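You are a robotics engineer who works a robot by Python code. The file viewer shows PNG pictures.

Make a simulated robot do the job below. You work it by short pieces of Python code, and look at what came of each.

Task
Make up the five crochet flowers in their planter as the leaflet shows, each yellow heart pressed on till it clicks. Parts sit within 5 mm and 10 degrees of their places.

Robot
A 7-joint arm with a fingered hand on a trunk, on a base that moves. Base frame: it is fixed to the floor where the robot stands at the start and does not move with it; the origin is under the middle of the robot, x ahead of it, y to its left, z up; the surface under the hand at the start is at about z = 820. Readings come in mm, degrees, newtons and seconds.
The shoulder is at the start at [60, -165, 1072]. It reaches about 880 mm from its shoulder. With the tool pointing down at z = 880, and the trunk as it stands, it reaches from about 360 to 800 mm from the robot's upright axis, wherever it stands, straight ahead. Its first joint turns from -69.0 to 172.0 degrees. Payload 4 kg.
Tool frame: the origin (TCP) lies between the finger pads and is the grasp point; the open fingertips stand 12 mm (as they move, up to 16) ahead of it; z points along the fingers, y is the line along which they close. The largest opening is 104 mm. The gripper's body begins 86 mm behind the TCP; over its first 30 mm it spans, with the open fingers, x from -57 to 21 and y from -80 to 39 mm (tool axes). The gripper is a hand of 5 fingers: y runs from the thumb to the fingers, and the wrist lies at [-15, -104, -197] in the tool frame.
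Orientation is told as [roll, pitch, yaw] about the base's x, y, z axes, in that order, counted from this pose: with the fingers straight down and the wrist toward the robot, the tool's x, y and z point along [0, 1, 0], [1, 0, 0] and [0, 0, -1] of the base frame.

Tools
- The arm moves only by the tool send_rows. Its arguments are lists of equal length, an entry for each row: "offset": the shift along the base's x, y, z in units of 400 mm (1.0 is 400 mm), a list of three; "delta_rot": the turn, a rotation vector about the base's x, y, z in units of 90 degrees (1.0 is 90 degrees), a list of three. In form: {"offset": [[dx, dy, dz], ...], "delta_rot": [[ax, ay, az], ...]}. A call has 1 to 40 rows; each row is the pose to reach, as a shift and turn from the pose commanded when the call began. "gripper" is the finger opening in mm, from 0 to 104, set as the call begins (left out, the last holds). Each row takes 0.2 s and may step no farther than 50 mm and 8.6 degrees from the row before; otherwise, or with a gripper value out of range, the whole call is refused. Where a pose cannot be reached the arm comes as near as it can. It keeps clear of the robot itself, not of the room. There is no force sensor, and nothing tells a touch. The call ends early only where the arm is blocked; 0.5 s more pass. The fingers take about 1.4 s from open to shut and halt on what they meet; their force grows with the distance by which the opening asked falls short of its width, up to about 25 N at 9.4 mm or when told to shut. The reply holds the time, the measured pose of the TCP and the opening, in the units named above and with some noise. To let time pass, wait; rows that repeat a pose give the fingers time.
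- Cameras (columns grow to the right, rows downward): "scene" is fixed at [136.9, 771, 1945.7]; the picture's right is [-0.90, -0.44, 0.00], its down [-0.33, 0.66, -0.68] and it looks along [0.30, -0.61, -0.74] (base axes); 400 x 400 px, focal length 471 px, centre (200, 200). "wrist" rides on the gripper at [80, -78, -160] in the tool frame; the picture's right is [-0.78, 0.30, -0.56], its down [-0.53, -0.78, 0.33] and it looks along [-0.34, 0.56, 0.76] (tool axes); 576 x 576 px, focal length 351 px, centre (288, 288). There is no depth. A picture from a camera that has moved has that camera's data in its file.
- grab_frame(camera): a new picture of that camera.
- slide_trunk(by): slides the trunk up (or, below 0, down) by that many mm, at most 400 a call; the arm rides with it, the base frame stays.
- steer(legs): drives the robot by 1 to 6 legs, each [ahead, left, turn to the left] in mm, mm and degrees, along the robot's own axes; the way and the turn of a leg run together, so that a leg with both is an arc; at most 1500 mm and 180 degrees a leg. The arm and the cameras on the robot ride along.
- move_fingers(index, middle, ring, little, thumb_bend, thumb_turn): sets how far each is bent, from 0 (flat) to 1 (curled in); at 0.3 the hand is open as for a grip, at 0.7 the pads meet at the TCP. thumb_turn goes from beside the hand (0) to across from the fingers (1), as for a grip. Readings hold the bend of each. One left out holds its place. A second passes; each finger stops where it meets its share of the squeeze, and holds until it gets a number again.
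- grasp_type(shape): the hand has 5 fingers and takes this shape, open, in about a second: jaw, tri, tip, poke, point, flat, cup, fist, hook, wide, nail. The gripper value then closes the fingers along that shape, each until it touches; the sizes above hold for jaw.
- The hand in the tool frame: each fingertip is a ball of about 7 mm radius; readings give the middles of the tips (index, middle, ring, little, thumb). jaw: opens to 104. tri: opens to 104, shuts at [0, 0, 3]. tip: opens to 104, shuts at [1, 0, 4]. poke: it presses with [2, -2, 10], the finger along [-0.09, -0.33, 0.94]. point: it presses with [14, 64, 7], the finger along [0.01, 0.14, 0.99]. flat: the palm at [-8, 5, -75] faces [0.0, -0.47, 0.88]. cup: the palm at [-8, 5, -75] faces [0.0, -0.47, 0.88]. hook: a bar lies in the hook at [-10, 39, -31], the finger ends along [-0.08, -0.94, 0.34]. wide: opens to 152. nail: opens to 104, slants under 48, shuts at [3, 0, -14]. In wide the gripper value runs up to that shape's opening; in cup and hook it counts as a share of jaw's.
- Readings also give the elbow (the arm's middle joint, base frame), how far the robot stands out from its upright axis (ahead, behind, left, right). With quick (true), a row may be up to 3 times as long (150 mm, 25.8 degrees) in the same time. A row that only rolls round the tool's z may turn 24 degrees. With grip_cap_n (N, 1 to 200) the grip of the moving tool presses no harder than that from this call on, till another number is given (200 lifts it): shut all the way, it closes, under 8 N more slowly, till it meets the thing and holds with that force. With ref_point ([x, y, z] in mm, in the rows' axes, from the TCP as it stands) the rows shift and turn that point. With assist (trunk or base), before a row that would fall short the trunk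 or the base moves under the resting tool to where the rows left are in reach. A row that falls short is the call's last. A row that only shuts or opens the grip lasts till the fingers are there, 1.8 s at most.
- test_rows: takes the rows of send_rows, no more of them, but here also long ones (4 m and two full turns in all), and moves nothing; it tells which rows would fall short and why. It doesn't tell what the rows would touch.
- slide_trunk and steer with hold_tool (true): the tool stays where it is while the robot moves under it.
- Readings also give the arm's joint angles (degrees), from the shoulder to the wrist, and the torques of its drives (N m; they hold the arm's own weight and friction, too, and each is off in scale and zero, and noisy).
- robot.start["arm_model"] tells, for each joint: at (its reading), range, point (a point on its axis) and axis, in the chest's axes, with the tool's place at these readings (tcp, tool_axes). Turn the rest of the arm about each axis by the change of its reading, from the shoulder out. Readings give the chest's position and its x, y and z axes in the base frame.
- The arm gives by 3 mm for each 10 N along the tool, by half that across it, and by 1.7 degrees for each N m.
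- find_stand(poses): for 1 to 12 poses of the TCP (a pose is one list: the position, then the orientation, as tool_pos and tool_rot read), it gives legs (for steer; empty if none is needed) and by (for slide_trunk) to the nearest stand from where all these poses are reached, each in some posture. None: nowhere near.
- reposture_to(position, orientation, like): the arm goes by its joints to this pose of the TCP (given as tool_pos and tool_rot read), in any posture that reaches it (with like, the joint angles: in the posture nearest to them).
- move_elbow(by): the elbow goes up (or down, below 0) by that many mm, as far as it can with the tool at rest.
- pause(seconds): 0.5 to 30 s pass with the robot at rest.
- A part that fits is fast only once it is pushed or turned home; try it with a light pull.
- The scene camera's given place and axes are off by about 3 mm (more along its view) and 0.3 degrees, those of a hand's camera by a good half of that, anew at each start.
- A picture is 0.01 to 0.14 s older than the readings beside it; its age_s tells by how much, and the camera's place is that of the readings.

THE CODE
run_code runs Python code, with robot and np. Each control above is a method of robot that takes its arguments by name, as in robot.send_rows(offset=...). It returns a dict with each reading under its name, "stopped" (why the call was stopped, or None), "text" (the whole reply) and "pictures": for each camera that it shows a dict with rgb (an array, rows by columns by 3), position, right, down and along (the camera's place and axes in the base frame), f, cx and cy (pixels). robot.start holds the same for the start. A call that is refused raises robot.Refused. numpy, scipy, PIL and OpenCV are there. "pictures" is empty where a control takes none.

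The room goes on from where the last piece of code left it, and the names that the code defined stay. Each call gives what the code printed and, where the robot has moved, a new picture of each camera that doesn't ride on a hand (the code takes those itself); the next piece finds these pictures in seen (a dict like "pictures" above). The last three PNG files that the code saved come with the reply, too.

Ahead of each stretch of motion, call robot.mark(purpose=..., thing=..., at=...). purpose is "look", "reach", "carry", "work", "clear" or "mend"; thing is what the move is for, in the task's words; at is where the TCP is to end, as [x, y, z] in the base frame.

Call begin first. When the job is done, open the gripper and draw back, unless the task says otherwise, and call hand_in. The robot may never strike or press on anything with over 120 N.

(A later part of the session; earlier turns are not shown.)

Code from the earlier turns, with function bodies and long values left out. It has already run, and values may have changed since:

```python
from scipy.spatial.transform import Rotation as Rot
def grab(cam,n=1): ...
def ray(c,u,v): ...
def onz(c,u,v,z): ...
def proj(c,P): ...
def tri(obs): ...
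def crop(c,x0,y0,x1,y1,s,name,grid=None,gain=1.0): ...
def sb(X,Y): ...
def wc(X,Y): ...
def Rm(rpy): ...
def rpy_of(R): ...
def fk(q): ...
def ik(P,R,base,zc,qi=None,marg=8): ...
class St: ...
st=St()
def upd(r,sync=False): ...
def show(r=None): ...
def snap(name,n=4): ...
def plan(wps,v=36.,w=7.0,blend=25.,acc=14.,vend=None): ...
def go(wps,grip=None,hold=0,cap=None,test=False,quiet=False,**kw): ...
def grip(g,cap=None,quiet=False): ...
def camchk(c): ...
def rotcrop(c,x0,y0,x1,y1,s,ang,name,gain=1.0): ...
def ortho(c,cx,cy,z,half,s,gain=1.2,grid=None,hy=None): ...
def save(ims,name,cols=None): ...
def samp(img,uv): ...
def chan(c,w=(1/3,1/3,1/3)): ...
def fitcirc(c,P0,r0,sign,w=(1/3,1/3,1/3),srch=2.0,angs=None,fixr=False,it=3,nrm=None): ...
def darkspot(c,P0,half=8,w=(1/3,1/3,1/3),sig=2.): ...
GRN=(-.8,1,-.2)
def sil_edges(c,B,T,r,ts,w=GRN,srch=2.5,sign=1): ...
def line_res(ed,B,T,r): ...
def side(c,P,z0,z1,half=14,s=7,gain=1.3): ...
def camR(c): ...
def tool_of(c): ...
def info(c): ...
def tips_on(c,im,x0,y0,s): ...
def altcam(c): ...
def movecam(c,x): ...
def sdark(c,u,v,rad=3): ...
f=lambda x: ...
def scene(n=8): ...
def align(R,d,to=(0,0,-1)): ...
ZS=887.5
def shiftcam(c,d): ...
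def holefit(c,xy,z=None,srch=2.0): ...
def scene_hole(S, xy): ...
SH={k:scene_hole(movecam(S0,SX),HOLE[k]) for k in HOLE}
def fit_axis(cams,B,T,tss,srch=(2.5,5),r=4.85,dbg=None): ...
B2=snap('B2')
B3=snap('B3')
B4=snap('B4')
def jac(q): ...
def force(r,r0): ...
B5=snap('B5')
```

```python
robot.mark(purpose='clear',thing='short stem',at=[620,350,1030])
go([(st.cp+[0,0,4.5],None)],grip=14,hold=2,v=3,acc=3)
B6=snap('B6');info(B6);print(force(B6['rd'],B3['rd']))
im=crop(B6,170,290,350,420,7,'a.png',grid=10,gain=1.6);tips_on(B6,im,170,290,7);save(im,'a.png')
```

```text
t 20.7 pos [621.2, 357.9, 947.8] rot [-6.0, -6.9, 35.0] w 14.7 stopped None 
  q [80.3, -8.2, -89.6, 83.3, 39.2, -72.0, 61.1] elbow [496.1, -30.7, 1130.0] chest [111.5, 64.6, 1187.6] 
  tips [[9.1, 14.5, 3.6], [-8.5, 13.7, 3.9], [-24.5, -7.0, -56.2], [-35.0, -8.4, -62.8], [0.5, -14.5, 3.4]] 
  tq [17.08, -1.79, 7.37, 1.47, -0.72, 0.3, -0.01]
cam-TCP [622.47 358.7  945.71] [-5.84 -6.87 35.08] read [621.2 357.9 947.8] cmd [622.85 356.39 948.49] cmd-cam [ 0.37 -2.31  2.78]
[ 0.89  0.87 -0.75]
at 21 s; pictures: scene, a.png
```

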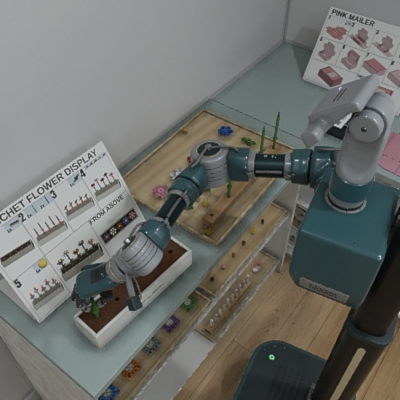

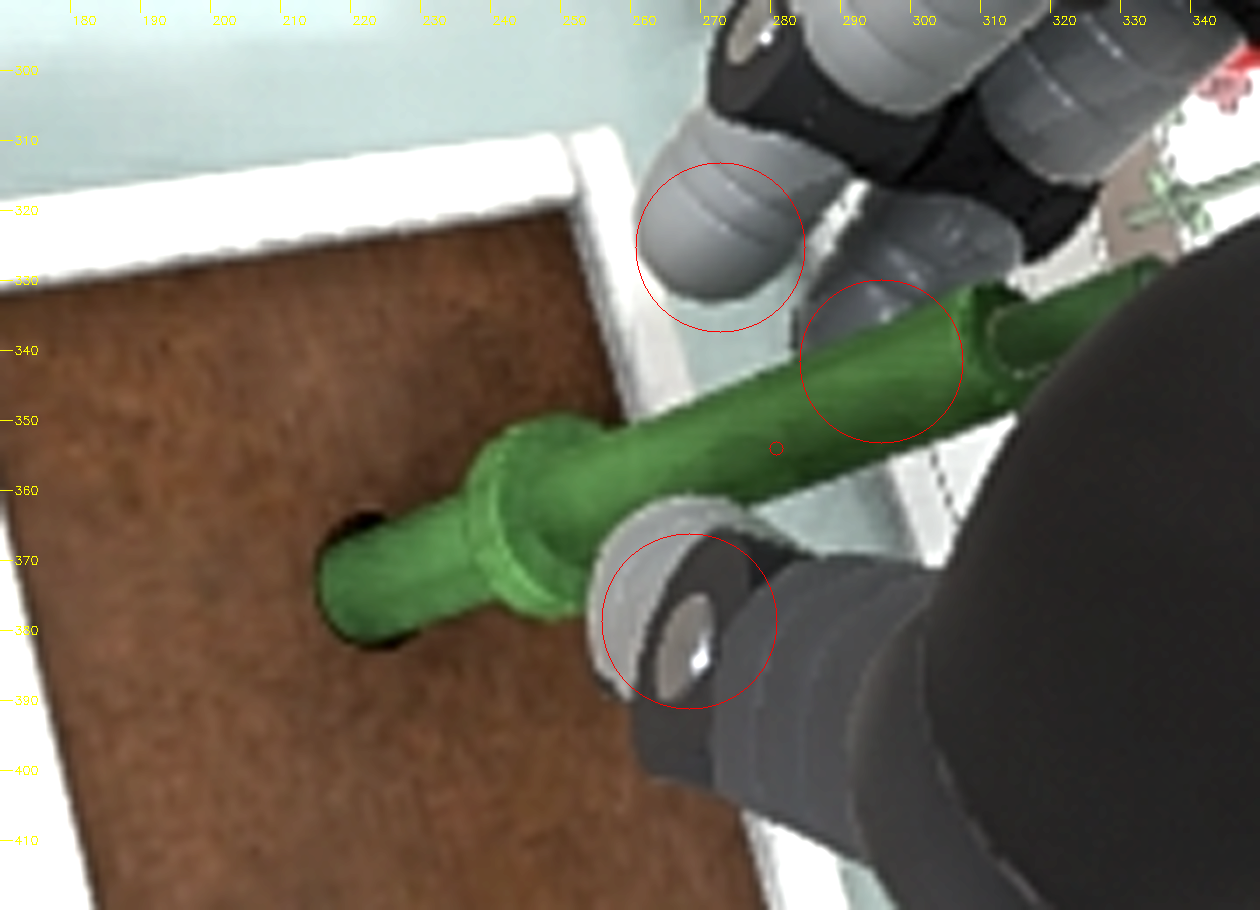

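```python
RACK={k:np.array([507.6,-185.5])+(k-2)*np.array([-15.1,-93.8]) for k in range(1,6)}
w=[(st.cp+[0,0,70],None),([560,150,1070],35),(np.r_[RACK[4],1075]+[5,30,0],35),(np.r_[RACK[4],1040],35)]
r=go(w,test=True)
if 'every row' in r['text']:
    robot.mark(purpose='reach',thing='long stem',at=[477,-373,965])
    go(w,grip=40,v=42)
    C1=snap('C1');info(C1)
    crop(C1,0,0,576,576,2,'a.png',grid=50,gain=1.1)
    save([side(C1,RACK[k],850,1030,s=6) for k in (3,4,5)],'b.png')
```

```text
25 every row is in reach
fingertips at the last pose, as now bent (base frame): [[482.0, -358.0, 1035.0], [492.0, -372.0, 1035.0], [485.0, -398.0, 1095.0], [490.0, -407.0, 1102.0], [464.0, -382.0, 1036.0]]
t 26.2 pos [476.5, -373.4, 1039.2] rot [0.0, 0.1, 35.0] w 39.8 stopped None 
  q [79.9, 108.8, -73.5, 109.6, 116.7, -64.9, -37.4] elbow [79.2, -430.6, 1204.9] chest [109.1, 60.3, 1185.5] 
  tips [[9.0, 26.2, 4.3], [-8.5, 27.6, 3.5], [-24.5, -7.0, -56.2], [-37.2, -7.5, -62.3], [0.3, -28.1, 3.6]] 
  tq [2.28, 2.4, 7.48, -0.42, 0.38, 0.59, 0.02]
cam-TCP [ 477.46 -372.44 1039.42] [ 0.06 -0.   35.01] read [ 476.5 -373.4 1039.2] cmd [ 477.4 -373.1 1040. ] cmd-cam [-0.06 -0.66  0.58]
at 26 s; pictures: scene, a.png, b.png
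```

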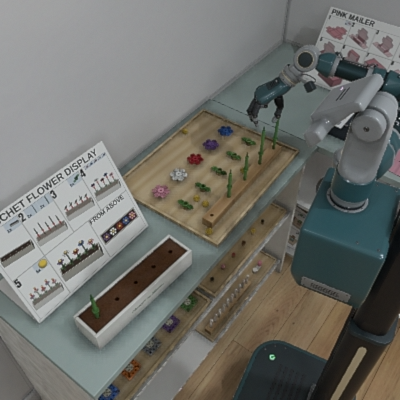

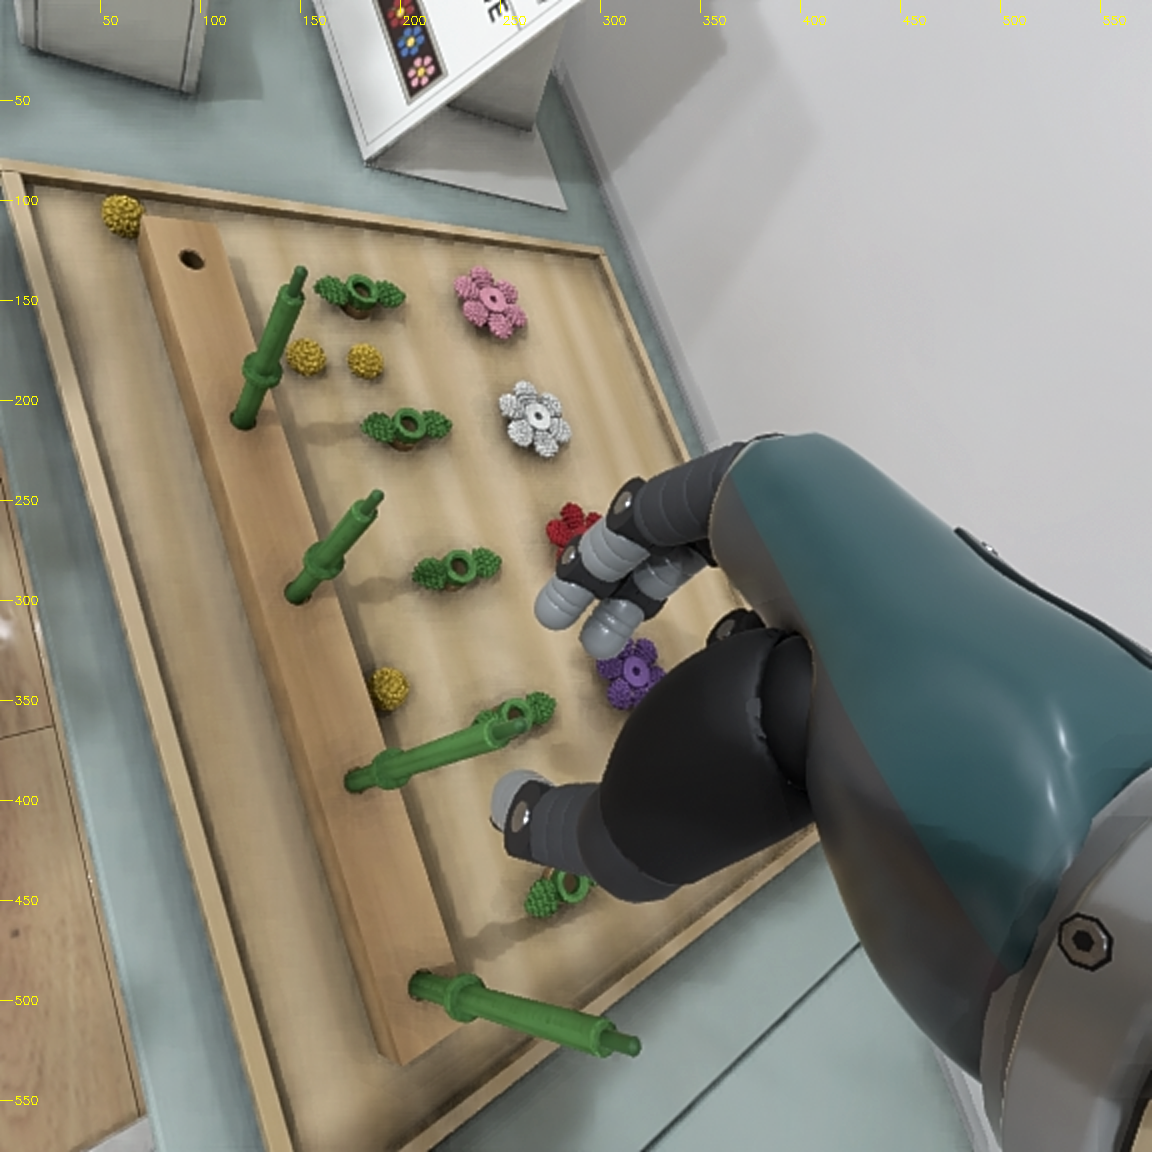

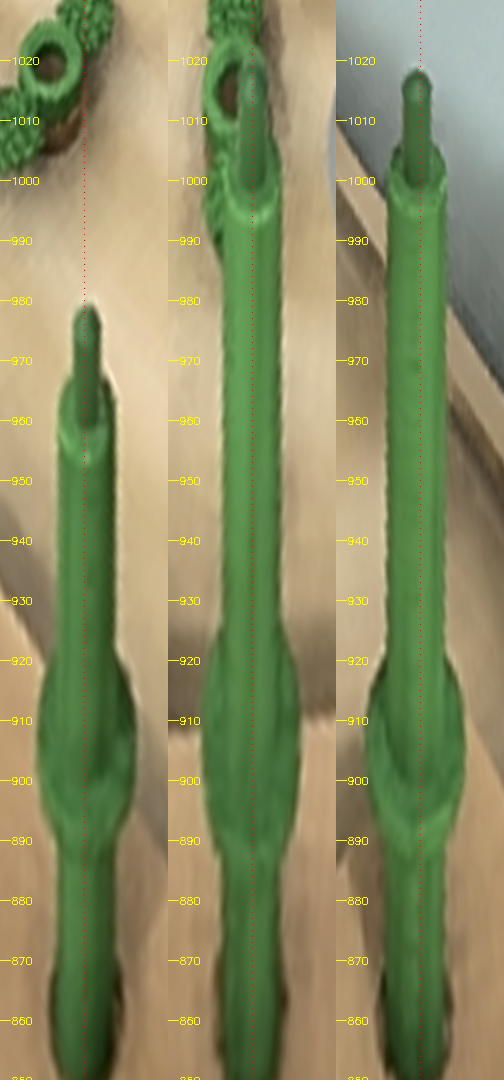

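```python
OFF=np.array([1.05,1.55,0.])
def at(xy,z,R): return np.r_[xy,z]-R@OFF
R35=Rm([0,0,35])
go([(at(RACK[4],1020,R35),35),(at(RACK[4],965,R35),35)],v=25,blend=0,quiet=True)
C2=snap('C2');info(C2)
grip(3.5,cap=10)
C3=snap('C3');info(C3);print(force(C3['rd'],C2['rd']))
ims=[]
for c in (C2,C3):
    im=crop(c,180,300,350,410,7,'a.png',grid=10,gain=1.5);tips_on(c,im,180,300,7);ims.append(im)
save(ims,'a.png',1)
```

```text
cam-TCP [ 477.72 -375.52  964.6 ] [ 0.04 -0.04 35.07] read [ 475.4 -374.8  965.4] cmd [ 476.73 -374.85  965.  ] cmd-cam [-0.99  0.67  0.4 ]
t 29.3 pos [475.3, -374.9, 965.5] rot [-0.1, 0.1, 35.0] w 5.6 stopped None 
  q [78.1, 108.9, -85.1, 109.8, 116.0, -53.3, -43.8] elbow [79.8, -430.4, 1206.6] chest [109.6, 60.5, 1185.3] 
  tips [[8.0, 4.6, 2.7], [-8.9, 8.7, 4.1], [-24.9, -7.4, -58.9], [-35.3, -8.0, -65.7], [-0.5, -11.3, 1.8]] 
  tq [2.74, 3.09, 7.15, 0.03, 0.41, 0.53, 0.01]
cam-TCP [ 477.61 -375.57  964.68] [ 0.04 -0.04 35.05] read [ 475.3 -374.9  965.5] cmd [ 476.73 -374.85  965.  ] cmd-cam [-0.87  0.72  0.32]
[ 0.7  -0.21 -0.82]
at 29 s; pictures: scene, a.png
```

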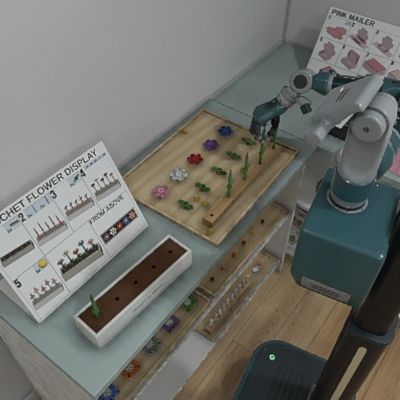

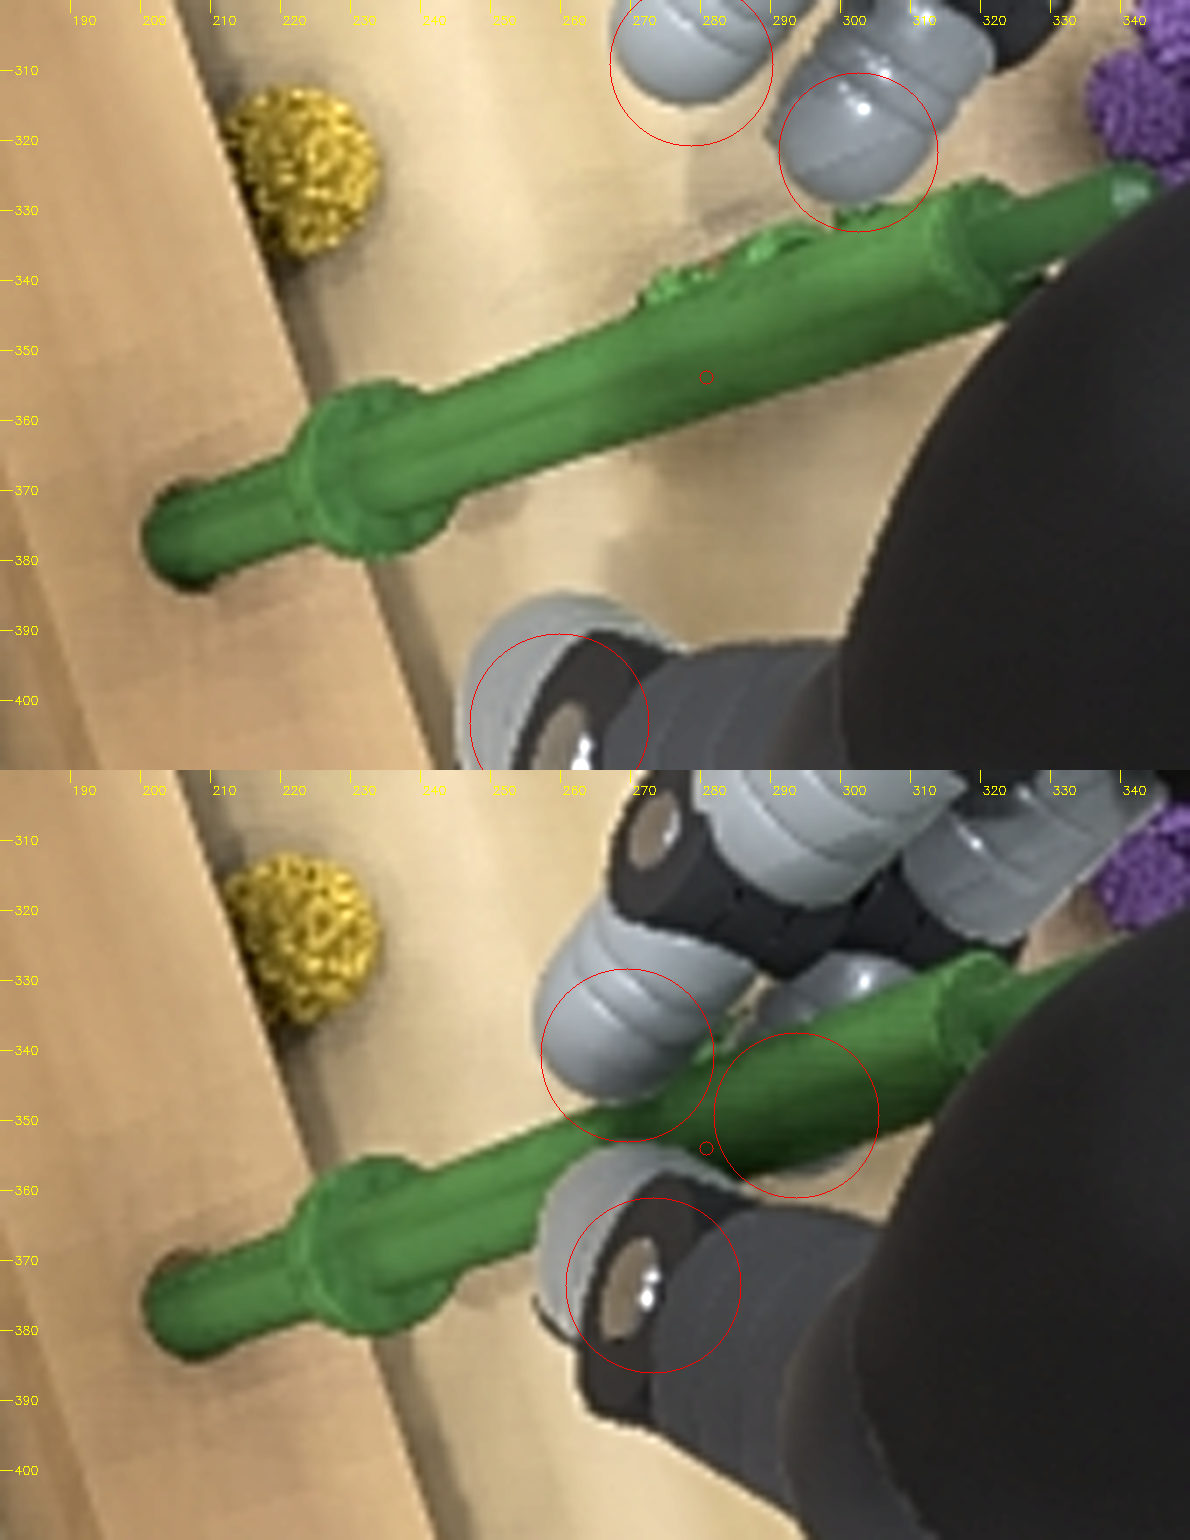

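```python
HOLE={1:np.array([623.3,358.8]),2:np.array([606.9,294.9]),3:np.array([590.7,231.0]),4:np.array([574.4,167.0]),5:np.array([558.1,103.0])}
p,R=tool_of(C3);bot=R.T@(np.r_[RACK[4],837.5]-p);dirv=R.T@[0,0,-1.];print(bot,dirv)
robot.mark(purpose='carry',thing='long stem',at=[607,295,975])
Pt=np.r_[HOLE[2],ZS+18]-R35@bot
w=[(st.cp+[0,0,45],None),(st.cp+[50,40,95],None),([590,100,1065],None),(Pt+[-3,-15,20],None),(Pt,None)]
go(w,v=40,blend=20)
D1=snap('D1');info(D1);S4=scene()
crop(D1,0,0,576,576,2,'a.png',grid=50,gain=1.1)
im=crop(D1,150,300,350,420,7,'b.png',grid=10,gain=1.5);tips_on(D1,im,150,300,7);save(im,'b.png')
crop(S4,65,220,175,335,10,'c.png',grid=10,gain=1.5)
```

```text
[  2.06   1.17 127.2 ] [-0. -0.  1.]
t 34.6 pos [607.0, 292.8, 1032.2] rot [-0.1, 0.1, 35.0] w 4.7 stopped None 
  q [89.9, 2.6, -82.4, 93.1, 59.5, -76.7, 57.0] elbow [506.6, -95.6, 1190.8] chest [111.7, 63.4, 1185.1] 
  tips [[8.0, 5.4, 4.0], [-8.9, 8.7, 4.1], [-25.3, -7.4, -60.0], [-36.9, -8.2, -65.7], [-0.5, -11.3, 1.8]] 
  tq [17.13, 0.36, 7.59, 0.38, -0.61, 0.39, 0.01]
cam-TCP [ 607.42  293.93 1031.75] [ 0.03  0.07 34.94] read [ 607.   292.8 1032.2] cmd [ 607.13  292.54 1032.7 ] cmd-cam [-0.29 -1.39  0.95]
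at 35 s; pictures: scene, a.png, b.png, c.png
```

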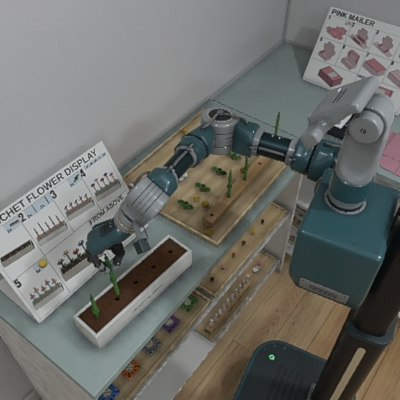

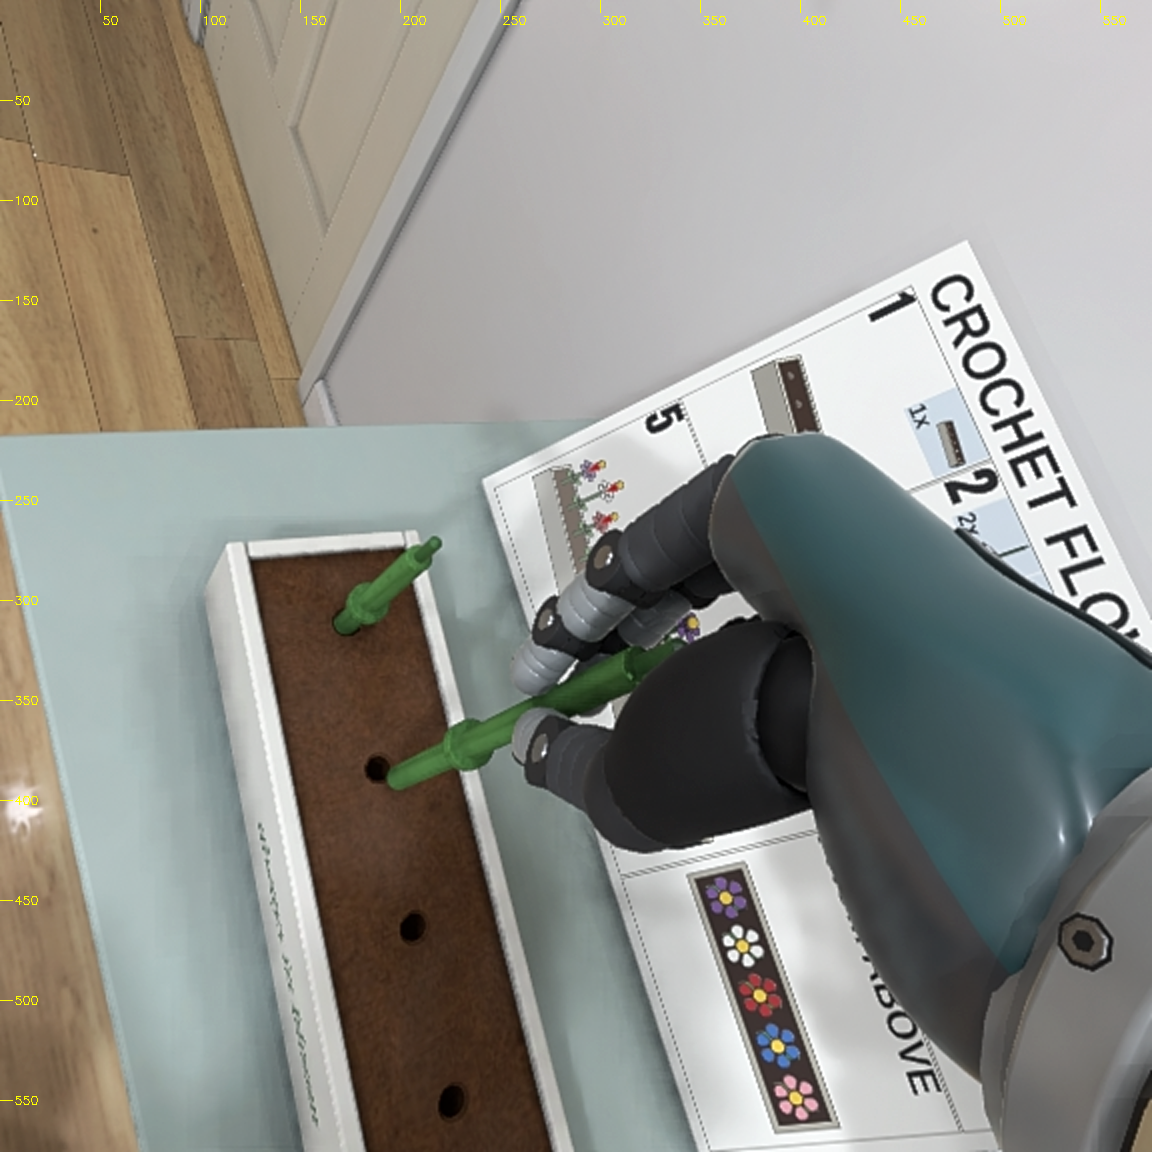

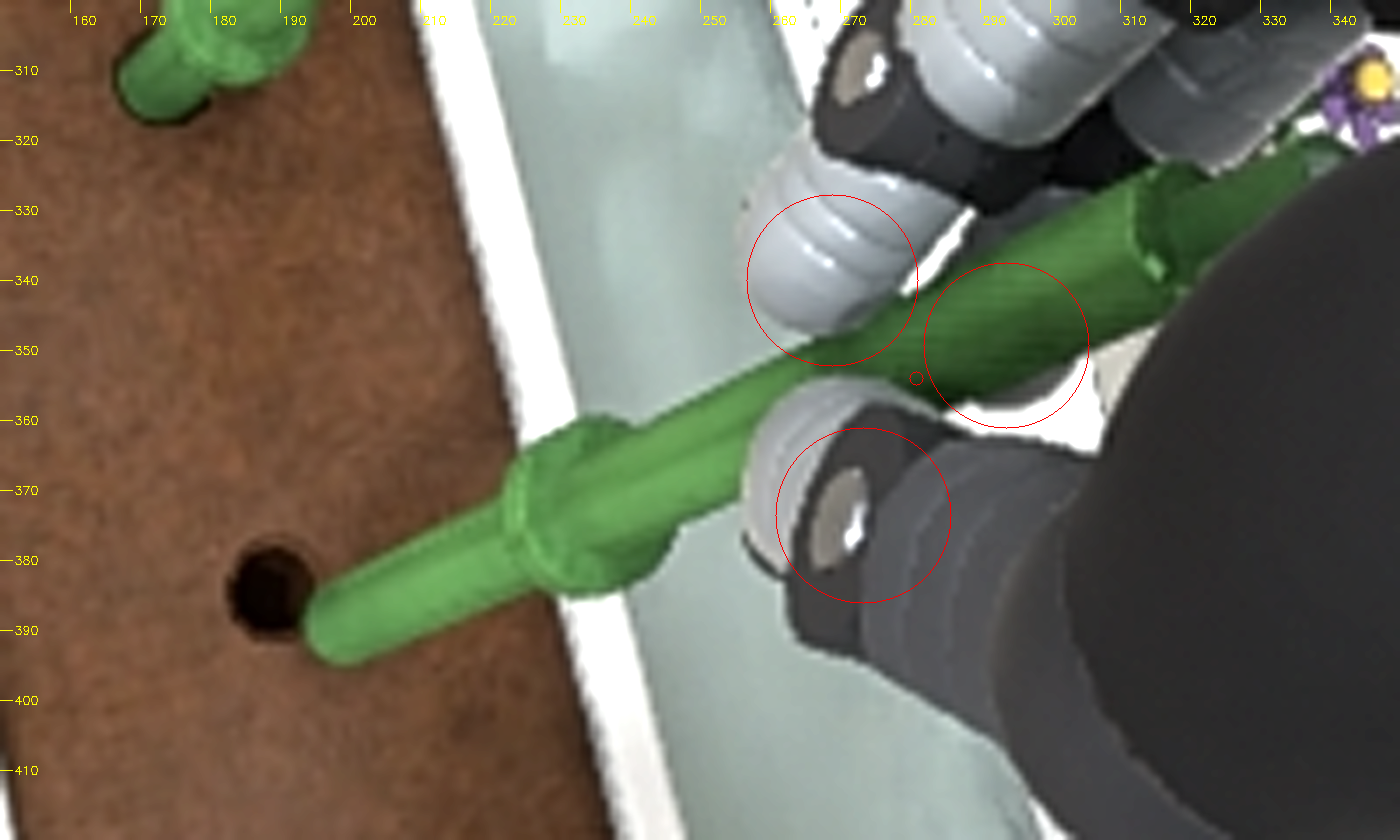

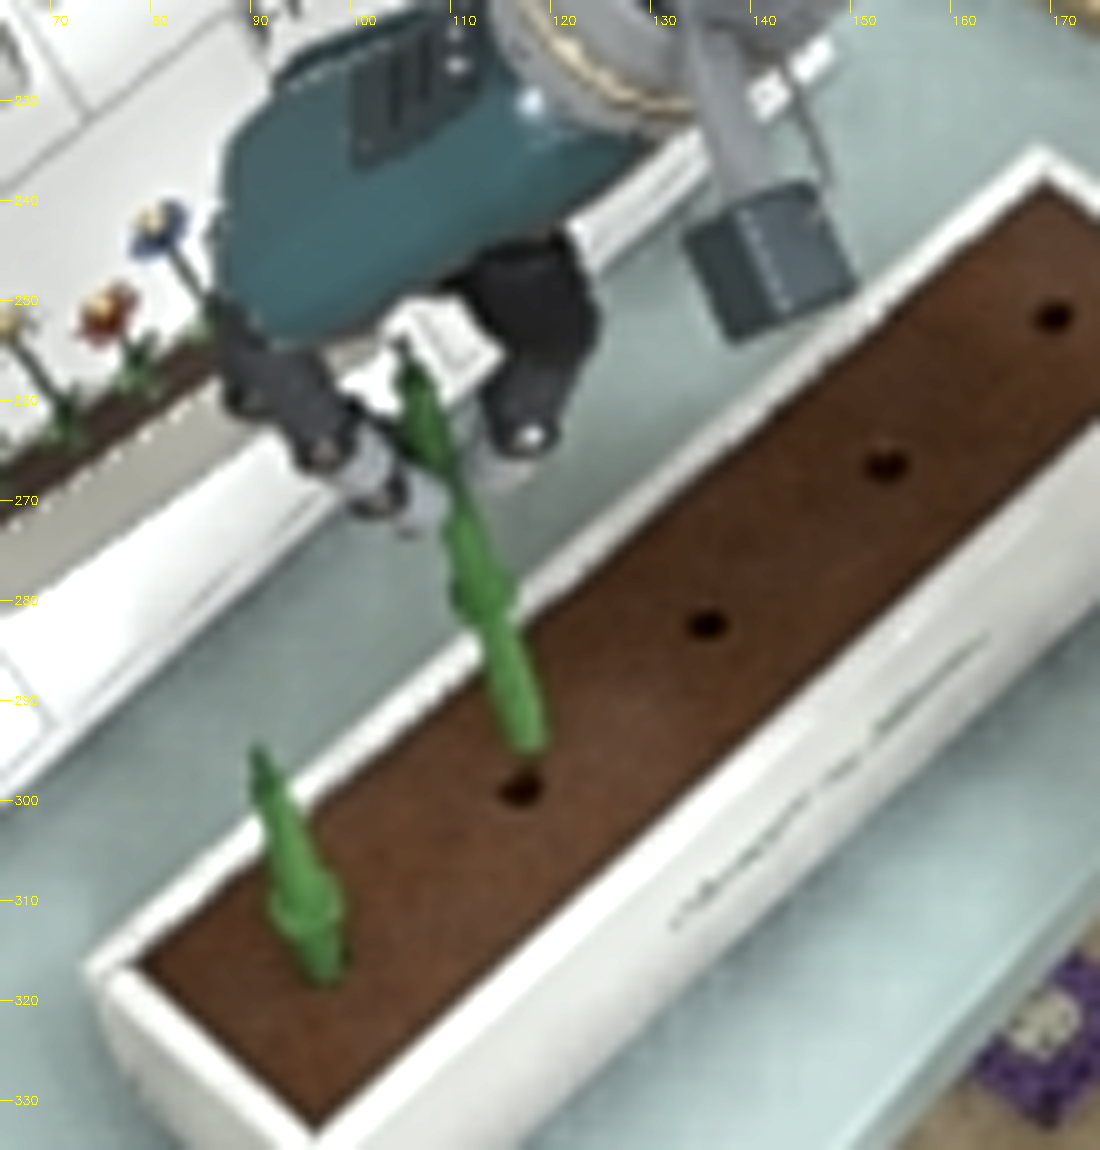

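```python
def collar_px(c,P,srch=4,angs=None):
    # outline of the collar, leaving out where the shaft crosses it
    v=np.array(P[:2])-c['position'][:2];a0=np.degrees(np.arctan2(v[1],v[0]))
    an=a0+np.r_[50:135:6,-50:-135:-6]
    Pc,r,e=fitcirc(c,P,8.3,-1,w=GRN,srch=srch,angs=an if angs is None else angs,fixr=True,it=4)
    return proj(c,Pc),Pc,e
def inhand(c0,xy0,c,zc=907.,zg=None):
    """c0: picture at the grip in the rack; c: picture now. Returns the collar and the bottom in the tool frame"""
    p0,R0_=tool_of(c0);uv0,Pc0,e0=collar_px(c0,np.r_[xy0,zc],srch=2.5)
    Ct=R0_.T@(Pc0-p0);Gt=R0_.T@(np.r_[Pc0[:2],p0[2]-3.5]-p0);L=np.linalg.norm(Ct-Gt)
    p,R=tool_of(c);uv,Pc,e=collar_px(c,p+R@Ct,srch=5);uv,Pc,e=collar_px(c,Pc,srch=2)
    d=ray(c,*uv);G=p+R@Gt;o=c['position']-G;b=o@d;t=-b+np.sqrt(b*b-(o@o-L*L));C=c['position']+t*d
    print('collar px',uv0,uv,round(e0,2),round(e,2),'grip',Gt)
    ax=(C-G)/L;return C+ax*69.5,C,G
def holes_now(c,k,ks):
    o=[]
    for j in ks:
        P,r,e=holefit(c,HOLE[j]);print(' hole',j,P,round(r,2),round(e,2),P[:2]-HOLE[j]);o.append(P[:2]-HOLE[j])
    return np.r_[HOLE[k]+np.mean(o,0),ZS]
def stem_meas(c0,xy0,c,S,k,ks):
    Bw,C,G=inhand(c0,xy0,c);Ph=holes_now(c,k,ks)
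    Sx=shiftcam(S,np.r_[(Ph-onz(S,*SH[k],ZS-.6))[:2],0])
    B,T,rr,e,eds=fit_axis([c,Sx],Bw,C,[np.r_[8:50:2],np.r_[8:54:2]],srch=(3,5))
    print('hand camera alone: bottom',Bw,'collar',C,'grip',G);print('both: bottom',B,'collar',T,rr,round(e,2));print('hole',Ph)
    save([side(x,Ph,870,1010,s=7) for x in (c,Sx)]+[ortho(c,Ph[0],Ph[1],ZS,18,12,gain=2)],'a.png')
    return Bw,C,G,B,T,Ph
M=stem_meas(C3,RACK[4],D1,S4,2,(3,4))
print(holefit(D1,HOLE[2]))
```

```text
collar px [233.62 367.95] [234.36 372.42] 0.2 0.27 grip [1.3  1.07 3.5 ]
 hole 3 [590.73 231.55 886.3 ] 5.16 0.2 [0.03 0.55]
 hole 4 [573.99 167.99 886.3 ] 5.36 0.11 [-0.41  0.99]
hand camera alone: bottom [604.93 289.06 904.76] collar [606.4  292.74 974.14] grip [ 607.54  295.61 1028.24]
both: bottom [606.4  289.17 904.76] collar [604.7  292.92 974.14] [4.95 5.13] 0.1
hole [606.71 295.67 887.5 ]
(array([606.81, 295.07, 886.3 ]), np.float64(5.603934483979022), np.float64(0.2026355070224084))
at 35 s; pictures: a.png
```

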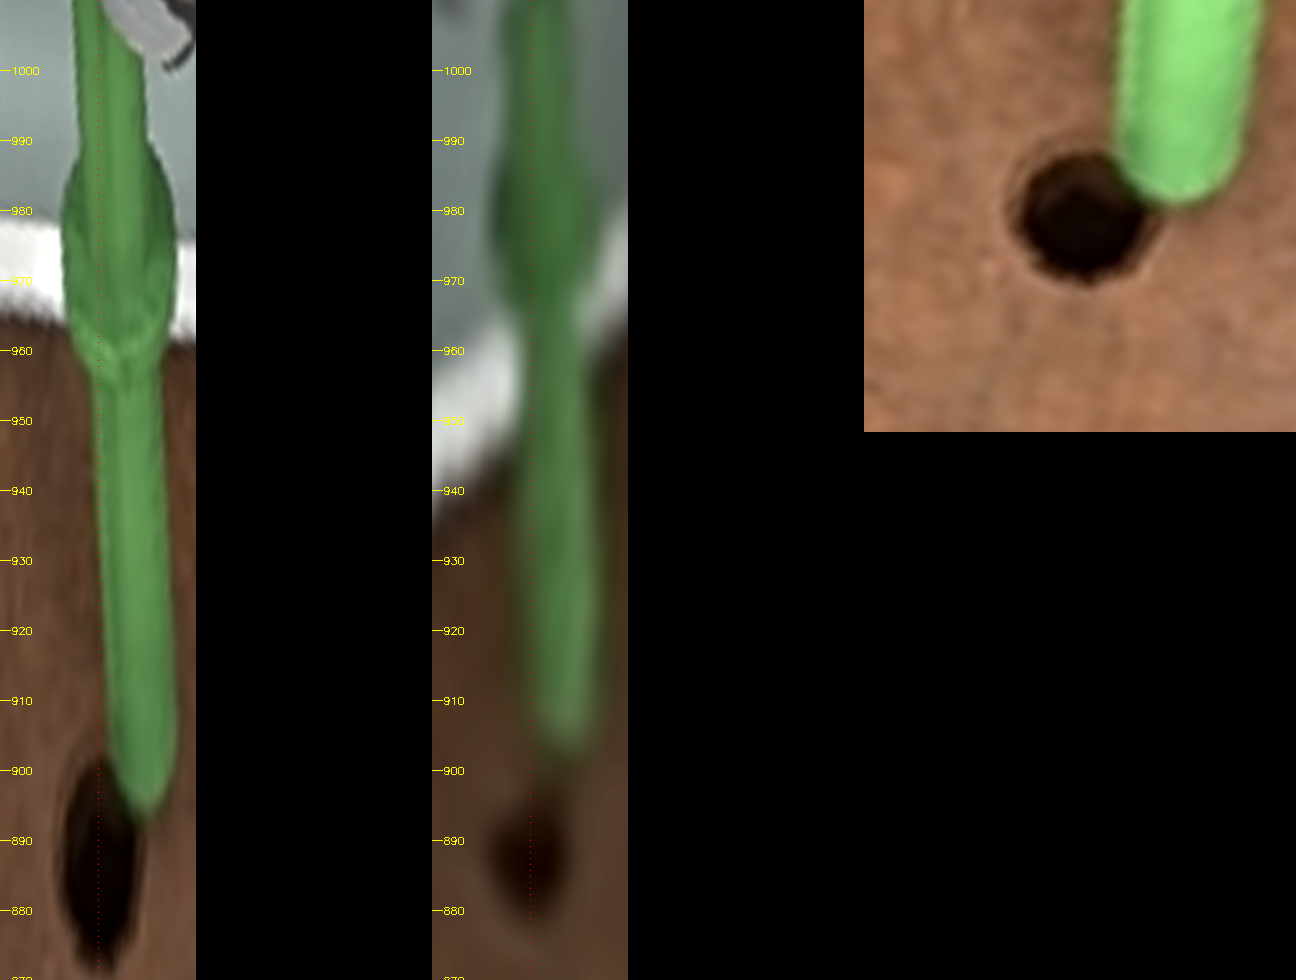

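```python
def rel_move(c,Pw,dw,target,yawfix=0.):
    """commanded pose that brings the held point Pw (as seen in picture c) to target, with held direction dw pointing down"""
    p,R=tool_of(c)
    Q=np.eye(3) if dw is None else align(np.eye(3),dw)
    Q=Rot.from_euler('z',yawfix,degrees=True).as_matrix()@Q
    pn=np.array(target)-Q@(np.array(Pw)-p)
    return c['cp']+(pn-p),Q@c['cR']
Bw,C,G,B,T,Ph=M
Bb=np.array([605.4,289.1,904.8]);Ph=np.array([606.8,295.4,ZS])
p,R=tool_of(D1);bot=R.T@(Bb-p);colt=R.T@(C-p)
P1,R1=rel_move(D1,Bb,Bb-G,Ph+[0,0,4]);print(P1,rpy_of(R1))
go([(P1,R1)],v=10,acc=8)
D2=snap('D2');info(D2);S5=scene()
p,R=tool_of(D2);Ph2=holes_now(D2,2,(3,4));print('bottom',p+R@bot,'hole',Ph2+[.1,-.3,0])
Sx=shiftcam(S5,np.r_[(Ph2-onz(S5,*SH[2],ZS-.6))[:2],0])
save([side(x,Ph2,870,1010,s=7) for x in (D2,Sx)]+[ortho(D2,Ph2[0],Ph2[1],ZS,18,12,gain=2)],'a.png')
```

```text
[ 606.32  292.15 1019.49] [ 1.9  -2.55 34.96]
t 35.4 pos [605.7, 292.8, 1019.3] rot [2.0, -2.6, 34.9] w 4.7 stopped None 
  q [87.5, 4.7, -82.9, 96.3, 55.7, -74.0, 59.8] elbow [510.4, -108.2, 1174.5] chest [111.8, 63.1, 1185.1] 
  tips [[8.0, 5.4, 4.0], [-8.9, 8.7, 4.1], [-25.3, -7.4, -60.0], [-36.9, -8.2, -65.7], [-0.5, -11.3, 1.8]] 
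  tq [17.19, 0.05, 7.64, 0.11, -0.59, 0.53, -0.04]
cam-TCP [ 606.03  290.69 1018.63] [ 2.02 -2.59 34.85] read [ 605.7  292.8 1019.3] cmd [ 606.32  292.15 1019.49] cmd-cam [0.29 1.46 0.86]
 hole 3 [591.3  230.04 886.3 ] 5.36 0.12 [ 0.6  -0.96]
 hole 4 [574.83 166.24 886.3 ] 5.39 0.13 [ 0.43 -0.76]
bottom [606.33 292.84 891.6 ] hole [607.52 293.74 887.5 ]
at 35 s; pictures: scene, a.png
```

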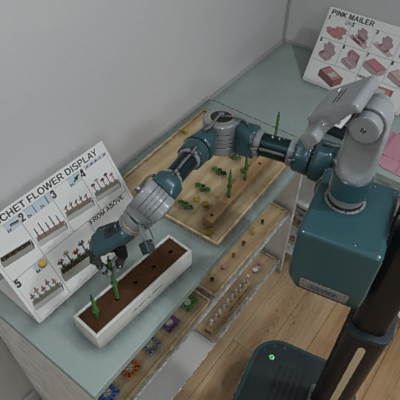

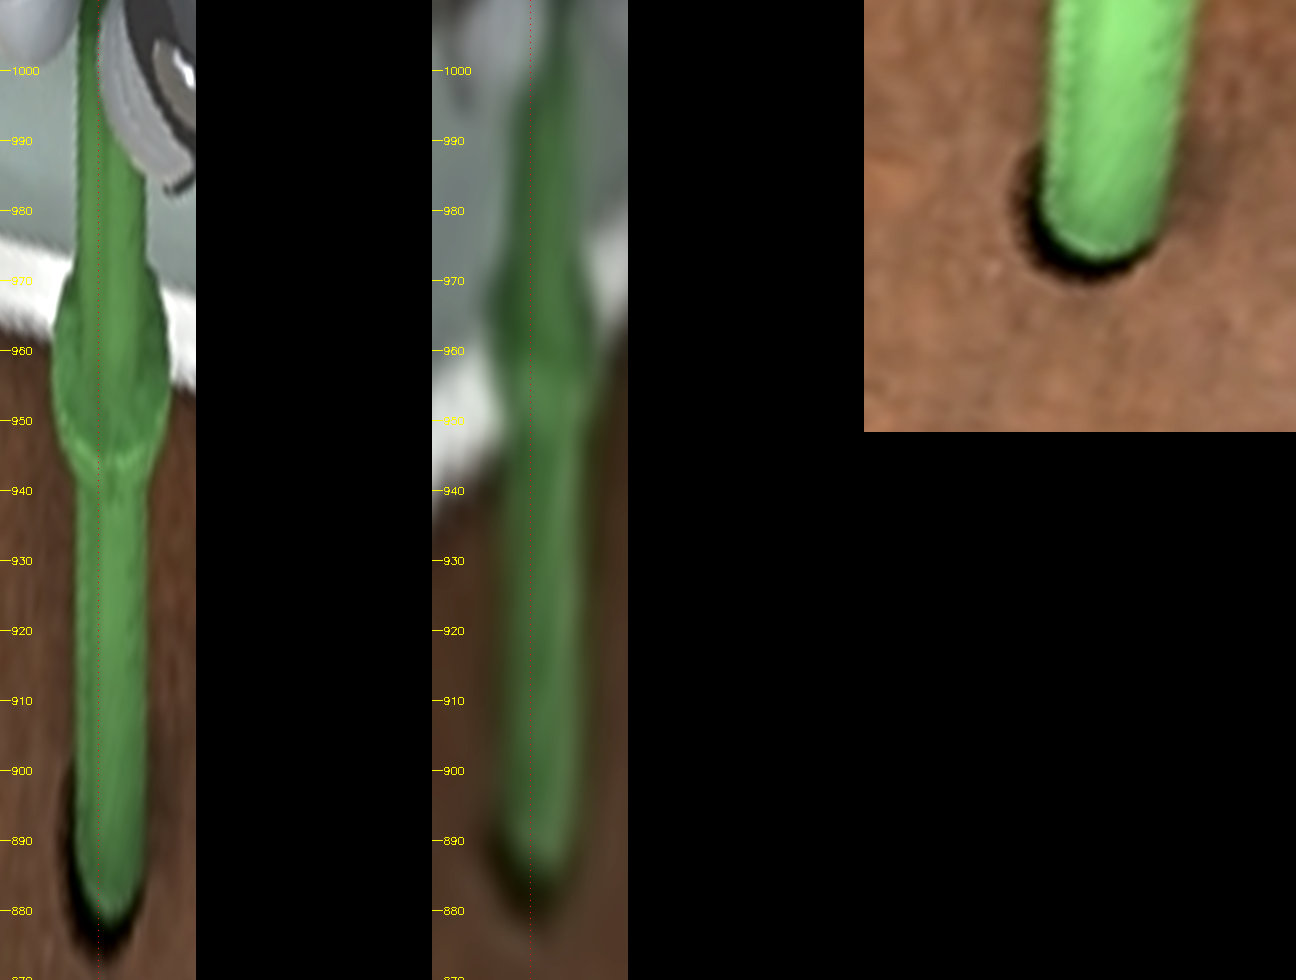

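```python
def insert_stem(dxy,r0,first=12,total=46.5):
    go([(st.cp+[dxy[0],dxy[1],-1.5],None),(st.cp+[dxy[0],dxy[1],-first],None)],v=6,acc=4,blend=0,quiet=True)
    F=force(st.r,r0);print('F at entry',F,st.pos)
    if F[2]>3.5: return False
    go([(st.cp+[0,0,first-total],None)],v=10,acc=6,vend=3,quiet=True)
    F=force(st.r,r0);print('F at bottom',F,st.pos,st.r['width']);return True
insert_stem([.7,1.2],D2['rd'])
D3=snap('D3');info(D3)
print(collar_px(D3,np.r_[HOLE[2],917])[1])
save([crop(c,170,300,350,420,7,'a.png',grid=10,gain=1.6) for c in (D2,D3)],'a.png',1)
```

```text
F at entry [ 0.33  0.57 -0.46] [ 606.2  292.4 1006.5]
F at bottom [0.95 0.77 3.01] [605.1 292.5 973.3] 5.0
cam-TCP [606.24 292.26 975.01] [ 2.18 -2.57 34.93] read [605.1 292.5 973.3] cmd [607.02 293.35 972.99] cmd-cam [ 0.79  1.09 -2.01]
[606.27 294.47 917.  ]
at 38 s; pictures: scene, a.png
```

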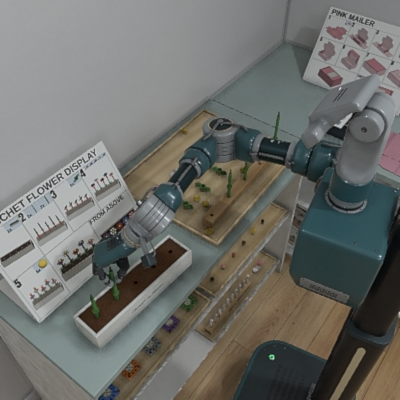

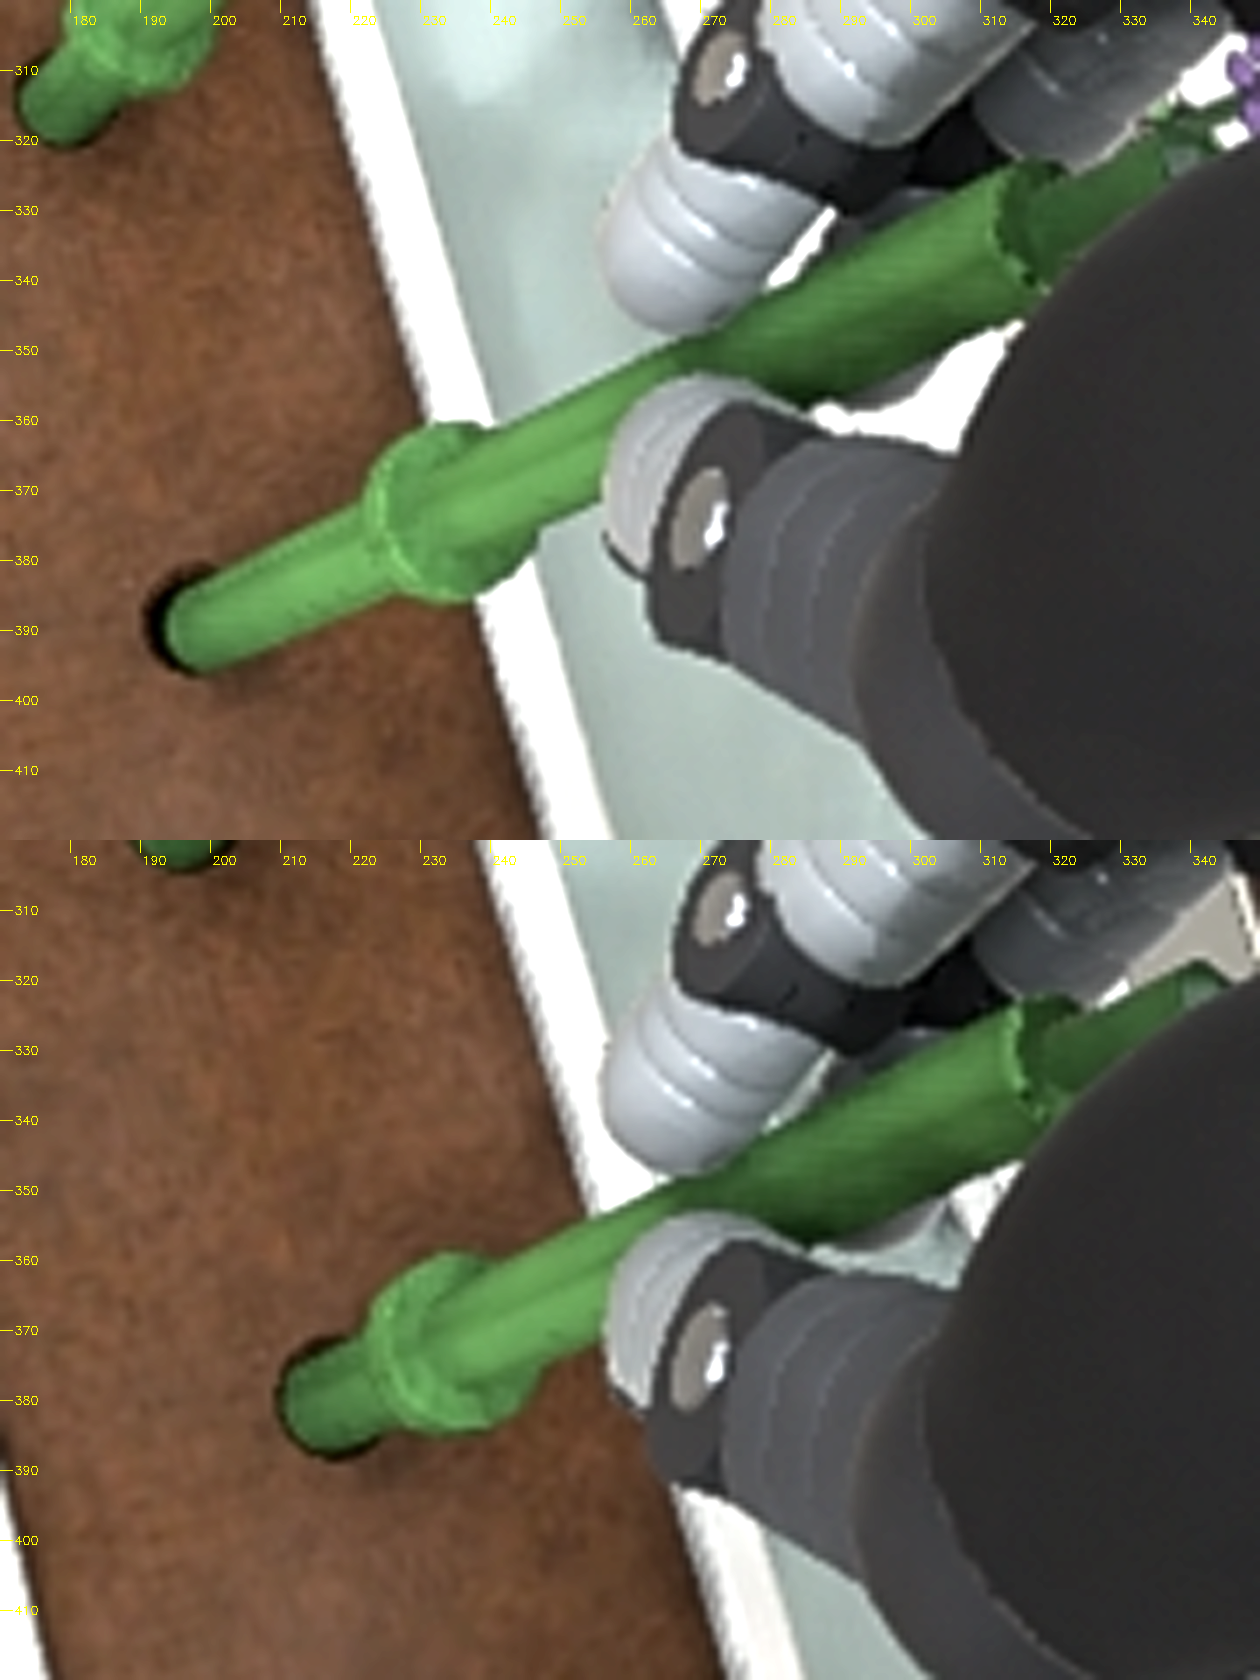

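```python
def release(g=30,dz=1.5,hold=1):
    go([(st.cp+[0,0,dz],None)],grip=g,hold=hold,quiet=True)
robot.mark(purpose='clear',thing='long stem',at=[606,293,1050])
release(36)
robot.mark(purpose='reach',thing='short stem',at=[507,-187,940])
OFF=np.array([1.6,1.3,0.])
go([(st.cp+[0,0,85],None),([560,60,1055],35),(at(RACK[2],1030,R35)+[3,20,0],35),(at(RACK[2],985,R35),35),(at(RACK[2],935,R35),35)],v=42,blend=18,vend=10)
E1=snap('E1');info(E1)
def stem_in_tool(c,xy):
    p,R=tool_of(c);uv,Pc,e=collar_px(c,np.r_[xy,907.],srch=3);t=R.T@(Pc-p);print('collar',Pc,'in tool',t,round(e,2));return R[:,:2]@(t[:2]-OFF[:2])
d=stem_in_tool(E1,RACK[2]);print(d)
im=crop(E1,180,300,350,410,7,'a.png',grid=10,gain=1.5);tips_on(E1,im,180,300,7);save(im,'a.png')
```

```text
t 43.5 pos [503.1, -186.6, 934.4] rot [0.0, 0.1, 35.0] w 35.1 stopped None 
  q [67.2, 93.4, -78.9, 132.3, 78.8, -43.7, 6.7] elbow [167.1, -439.8, 1190.9] chest [109.7, 61.2, 1184.9] 
  tips [[7.6, 24.8, 4.9], [-8.4, 25.2, 3.5], [-25.6, -7.2, -55.2], [-35.9, -7.9, -61.6], [0.4, -26.3, 2.7]] 
  tq [6.26, 4.2, 6.49, 0.7, -0.14, 0.65, 0.04]
cam-TCP [ 504.99 -186.9   934.03] [ 0.13  0.05 34.9 ] read [ 503.1 -186.6  934.4] cmd [ 507.45 -187.56  935.  ] cmd-cam [ 2.47 -0.66  0.97]
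collar [ 508.02 -184.89  907.  ] in tool [-0.15  3.66 27.03] 0.23
[ 2.93 -0.08 -0.01]
at 43 s; pictures: scene, a.png
```

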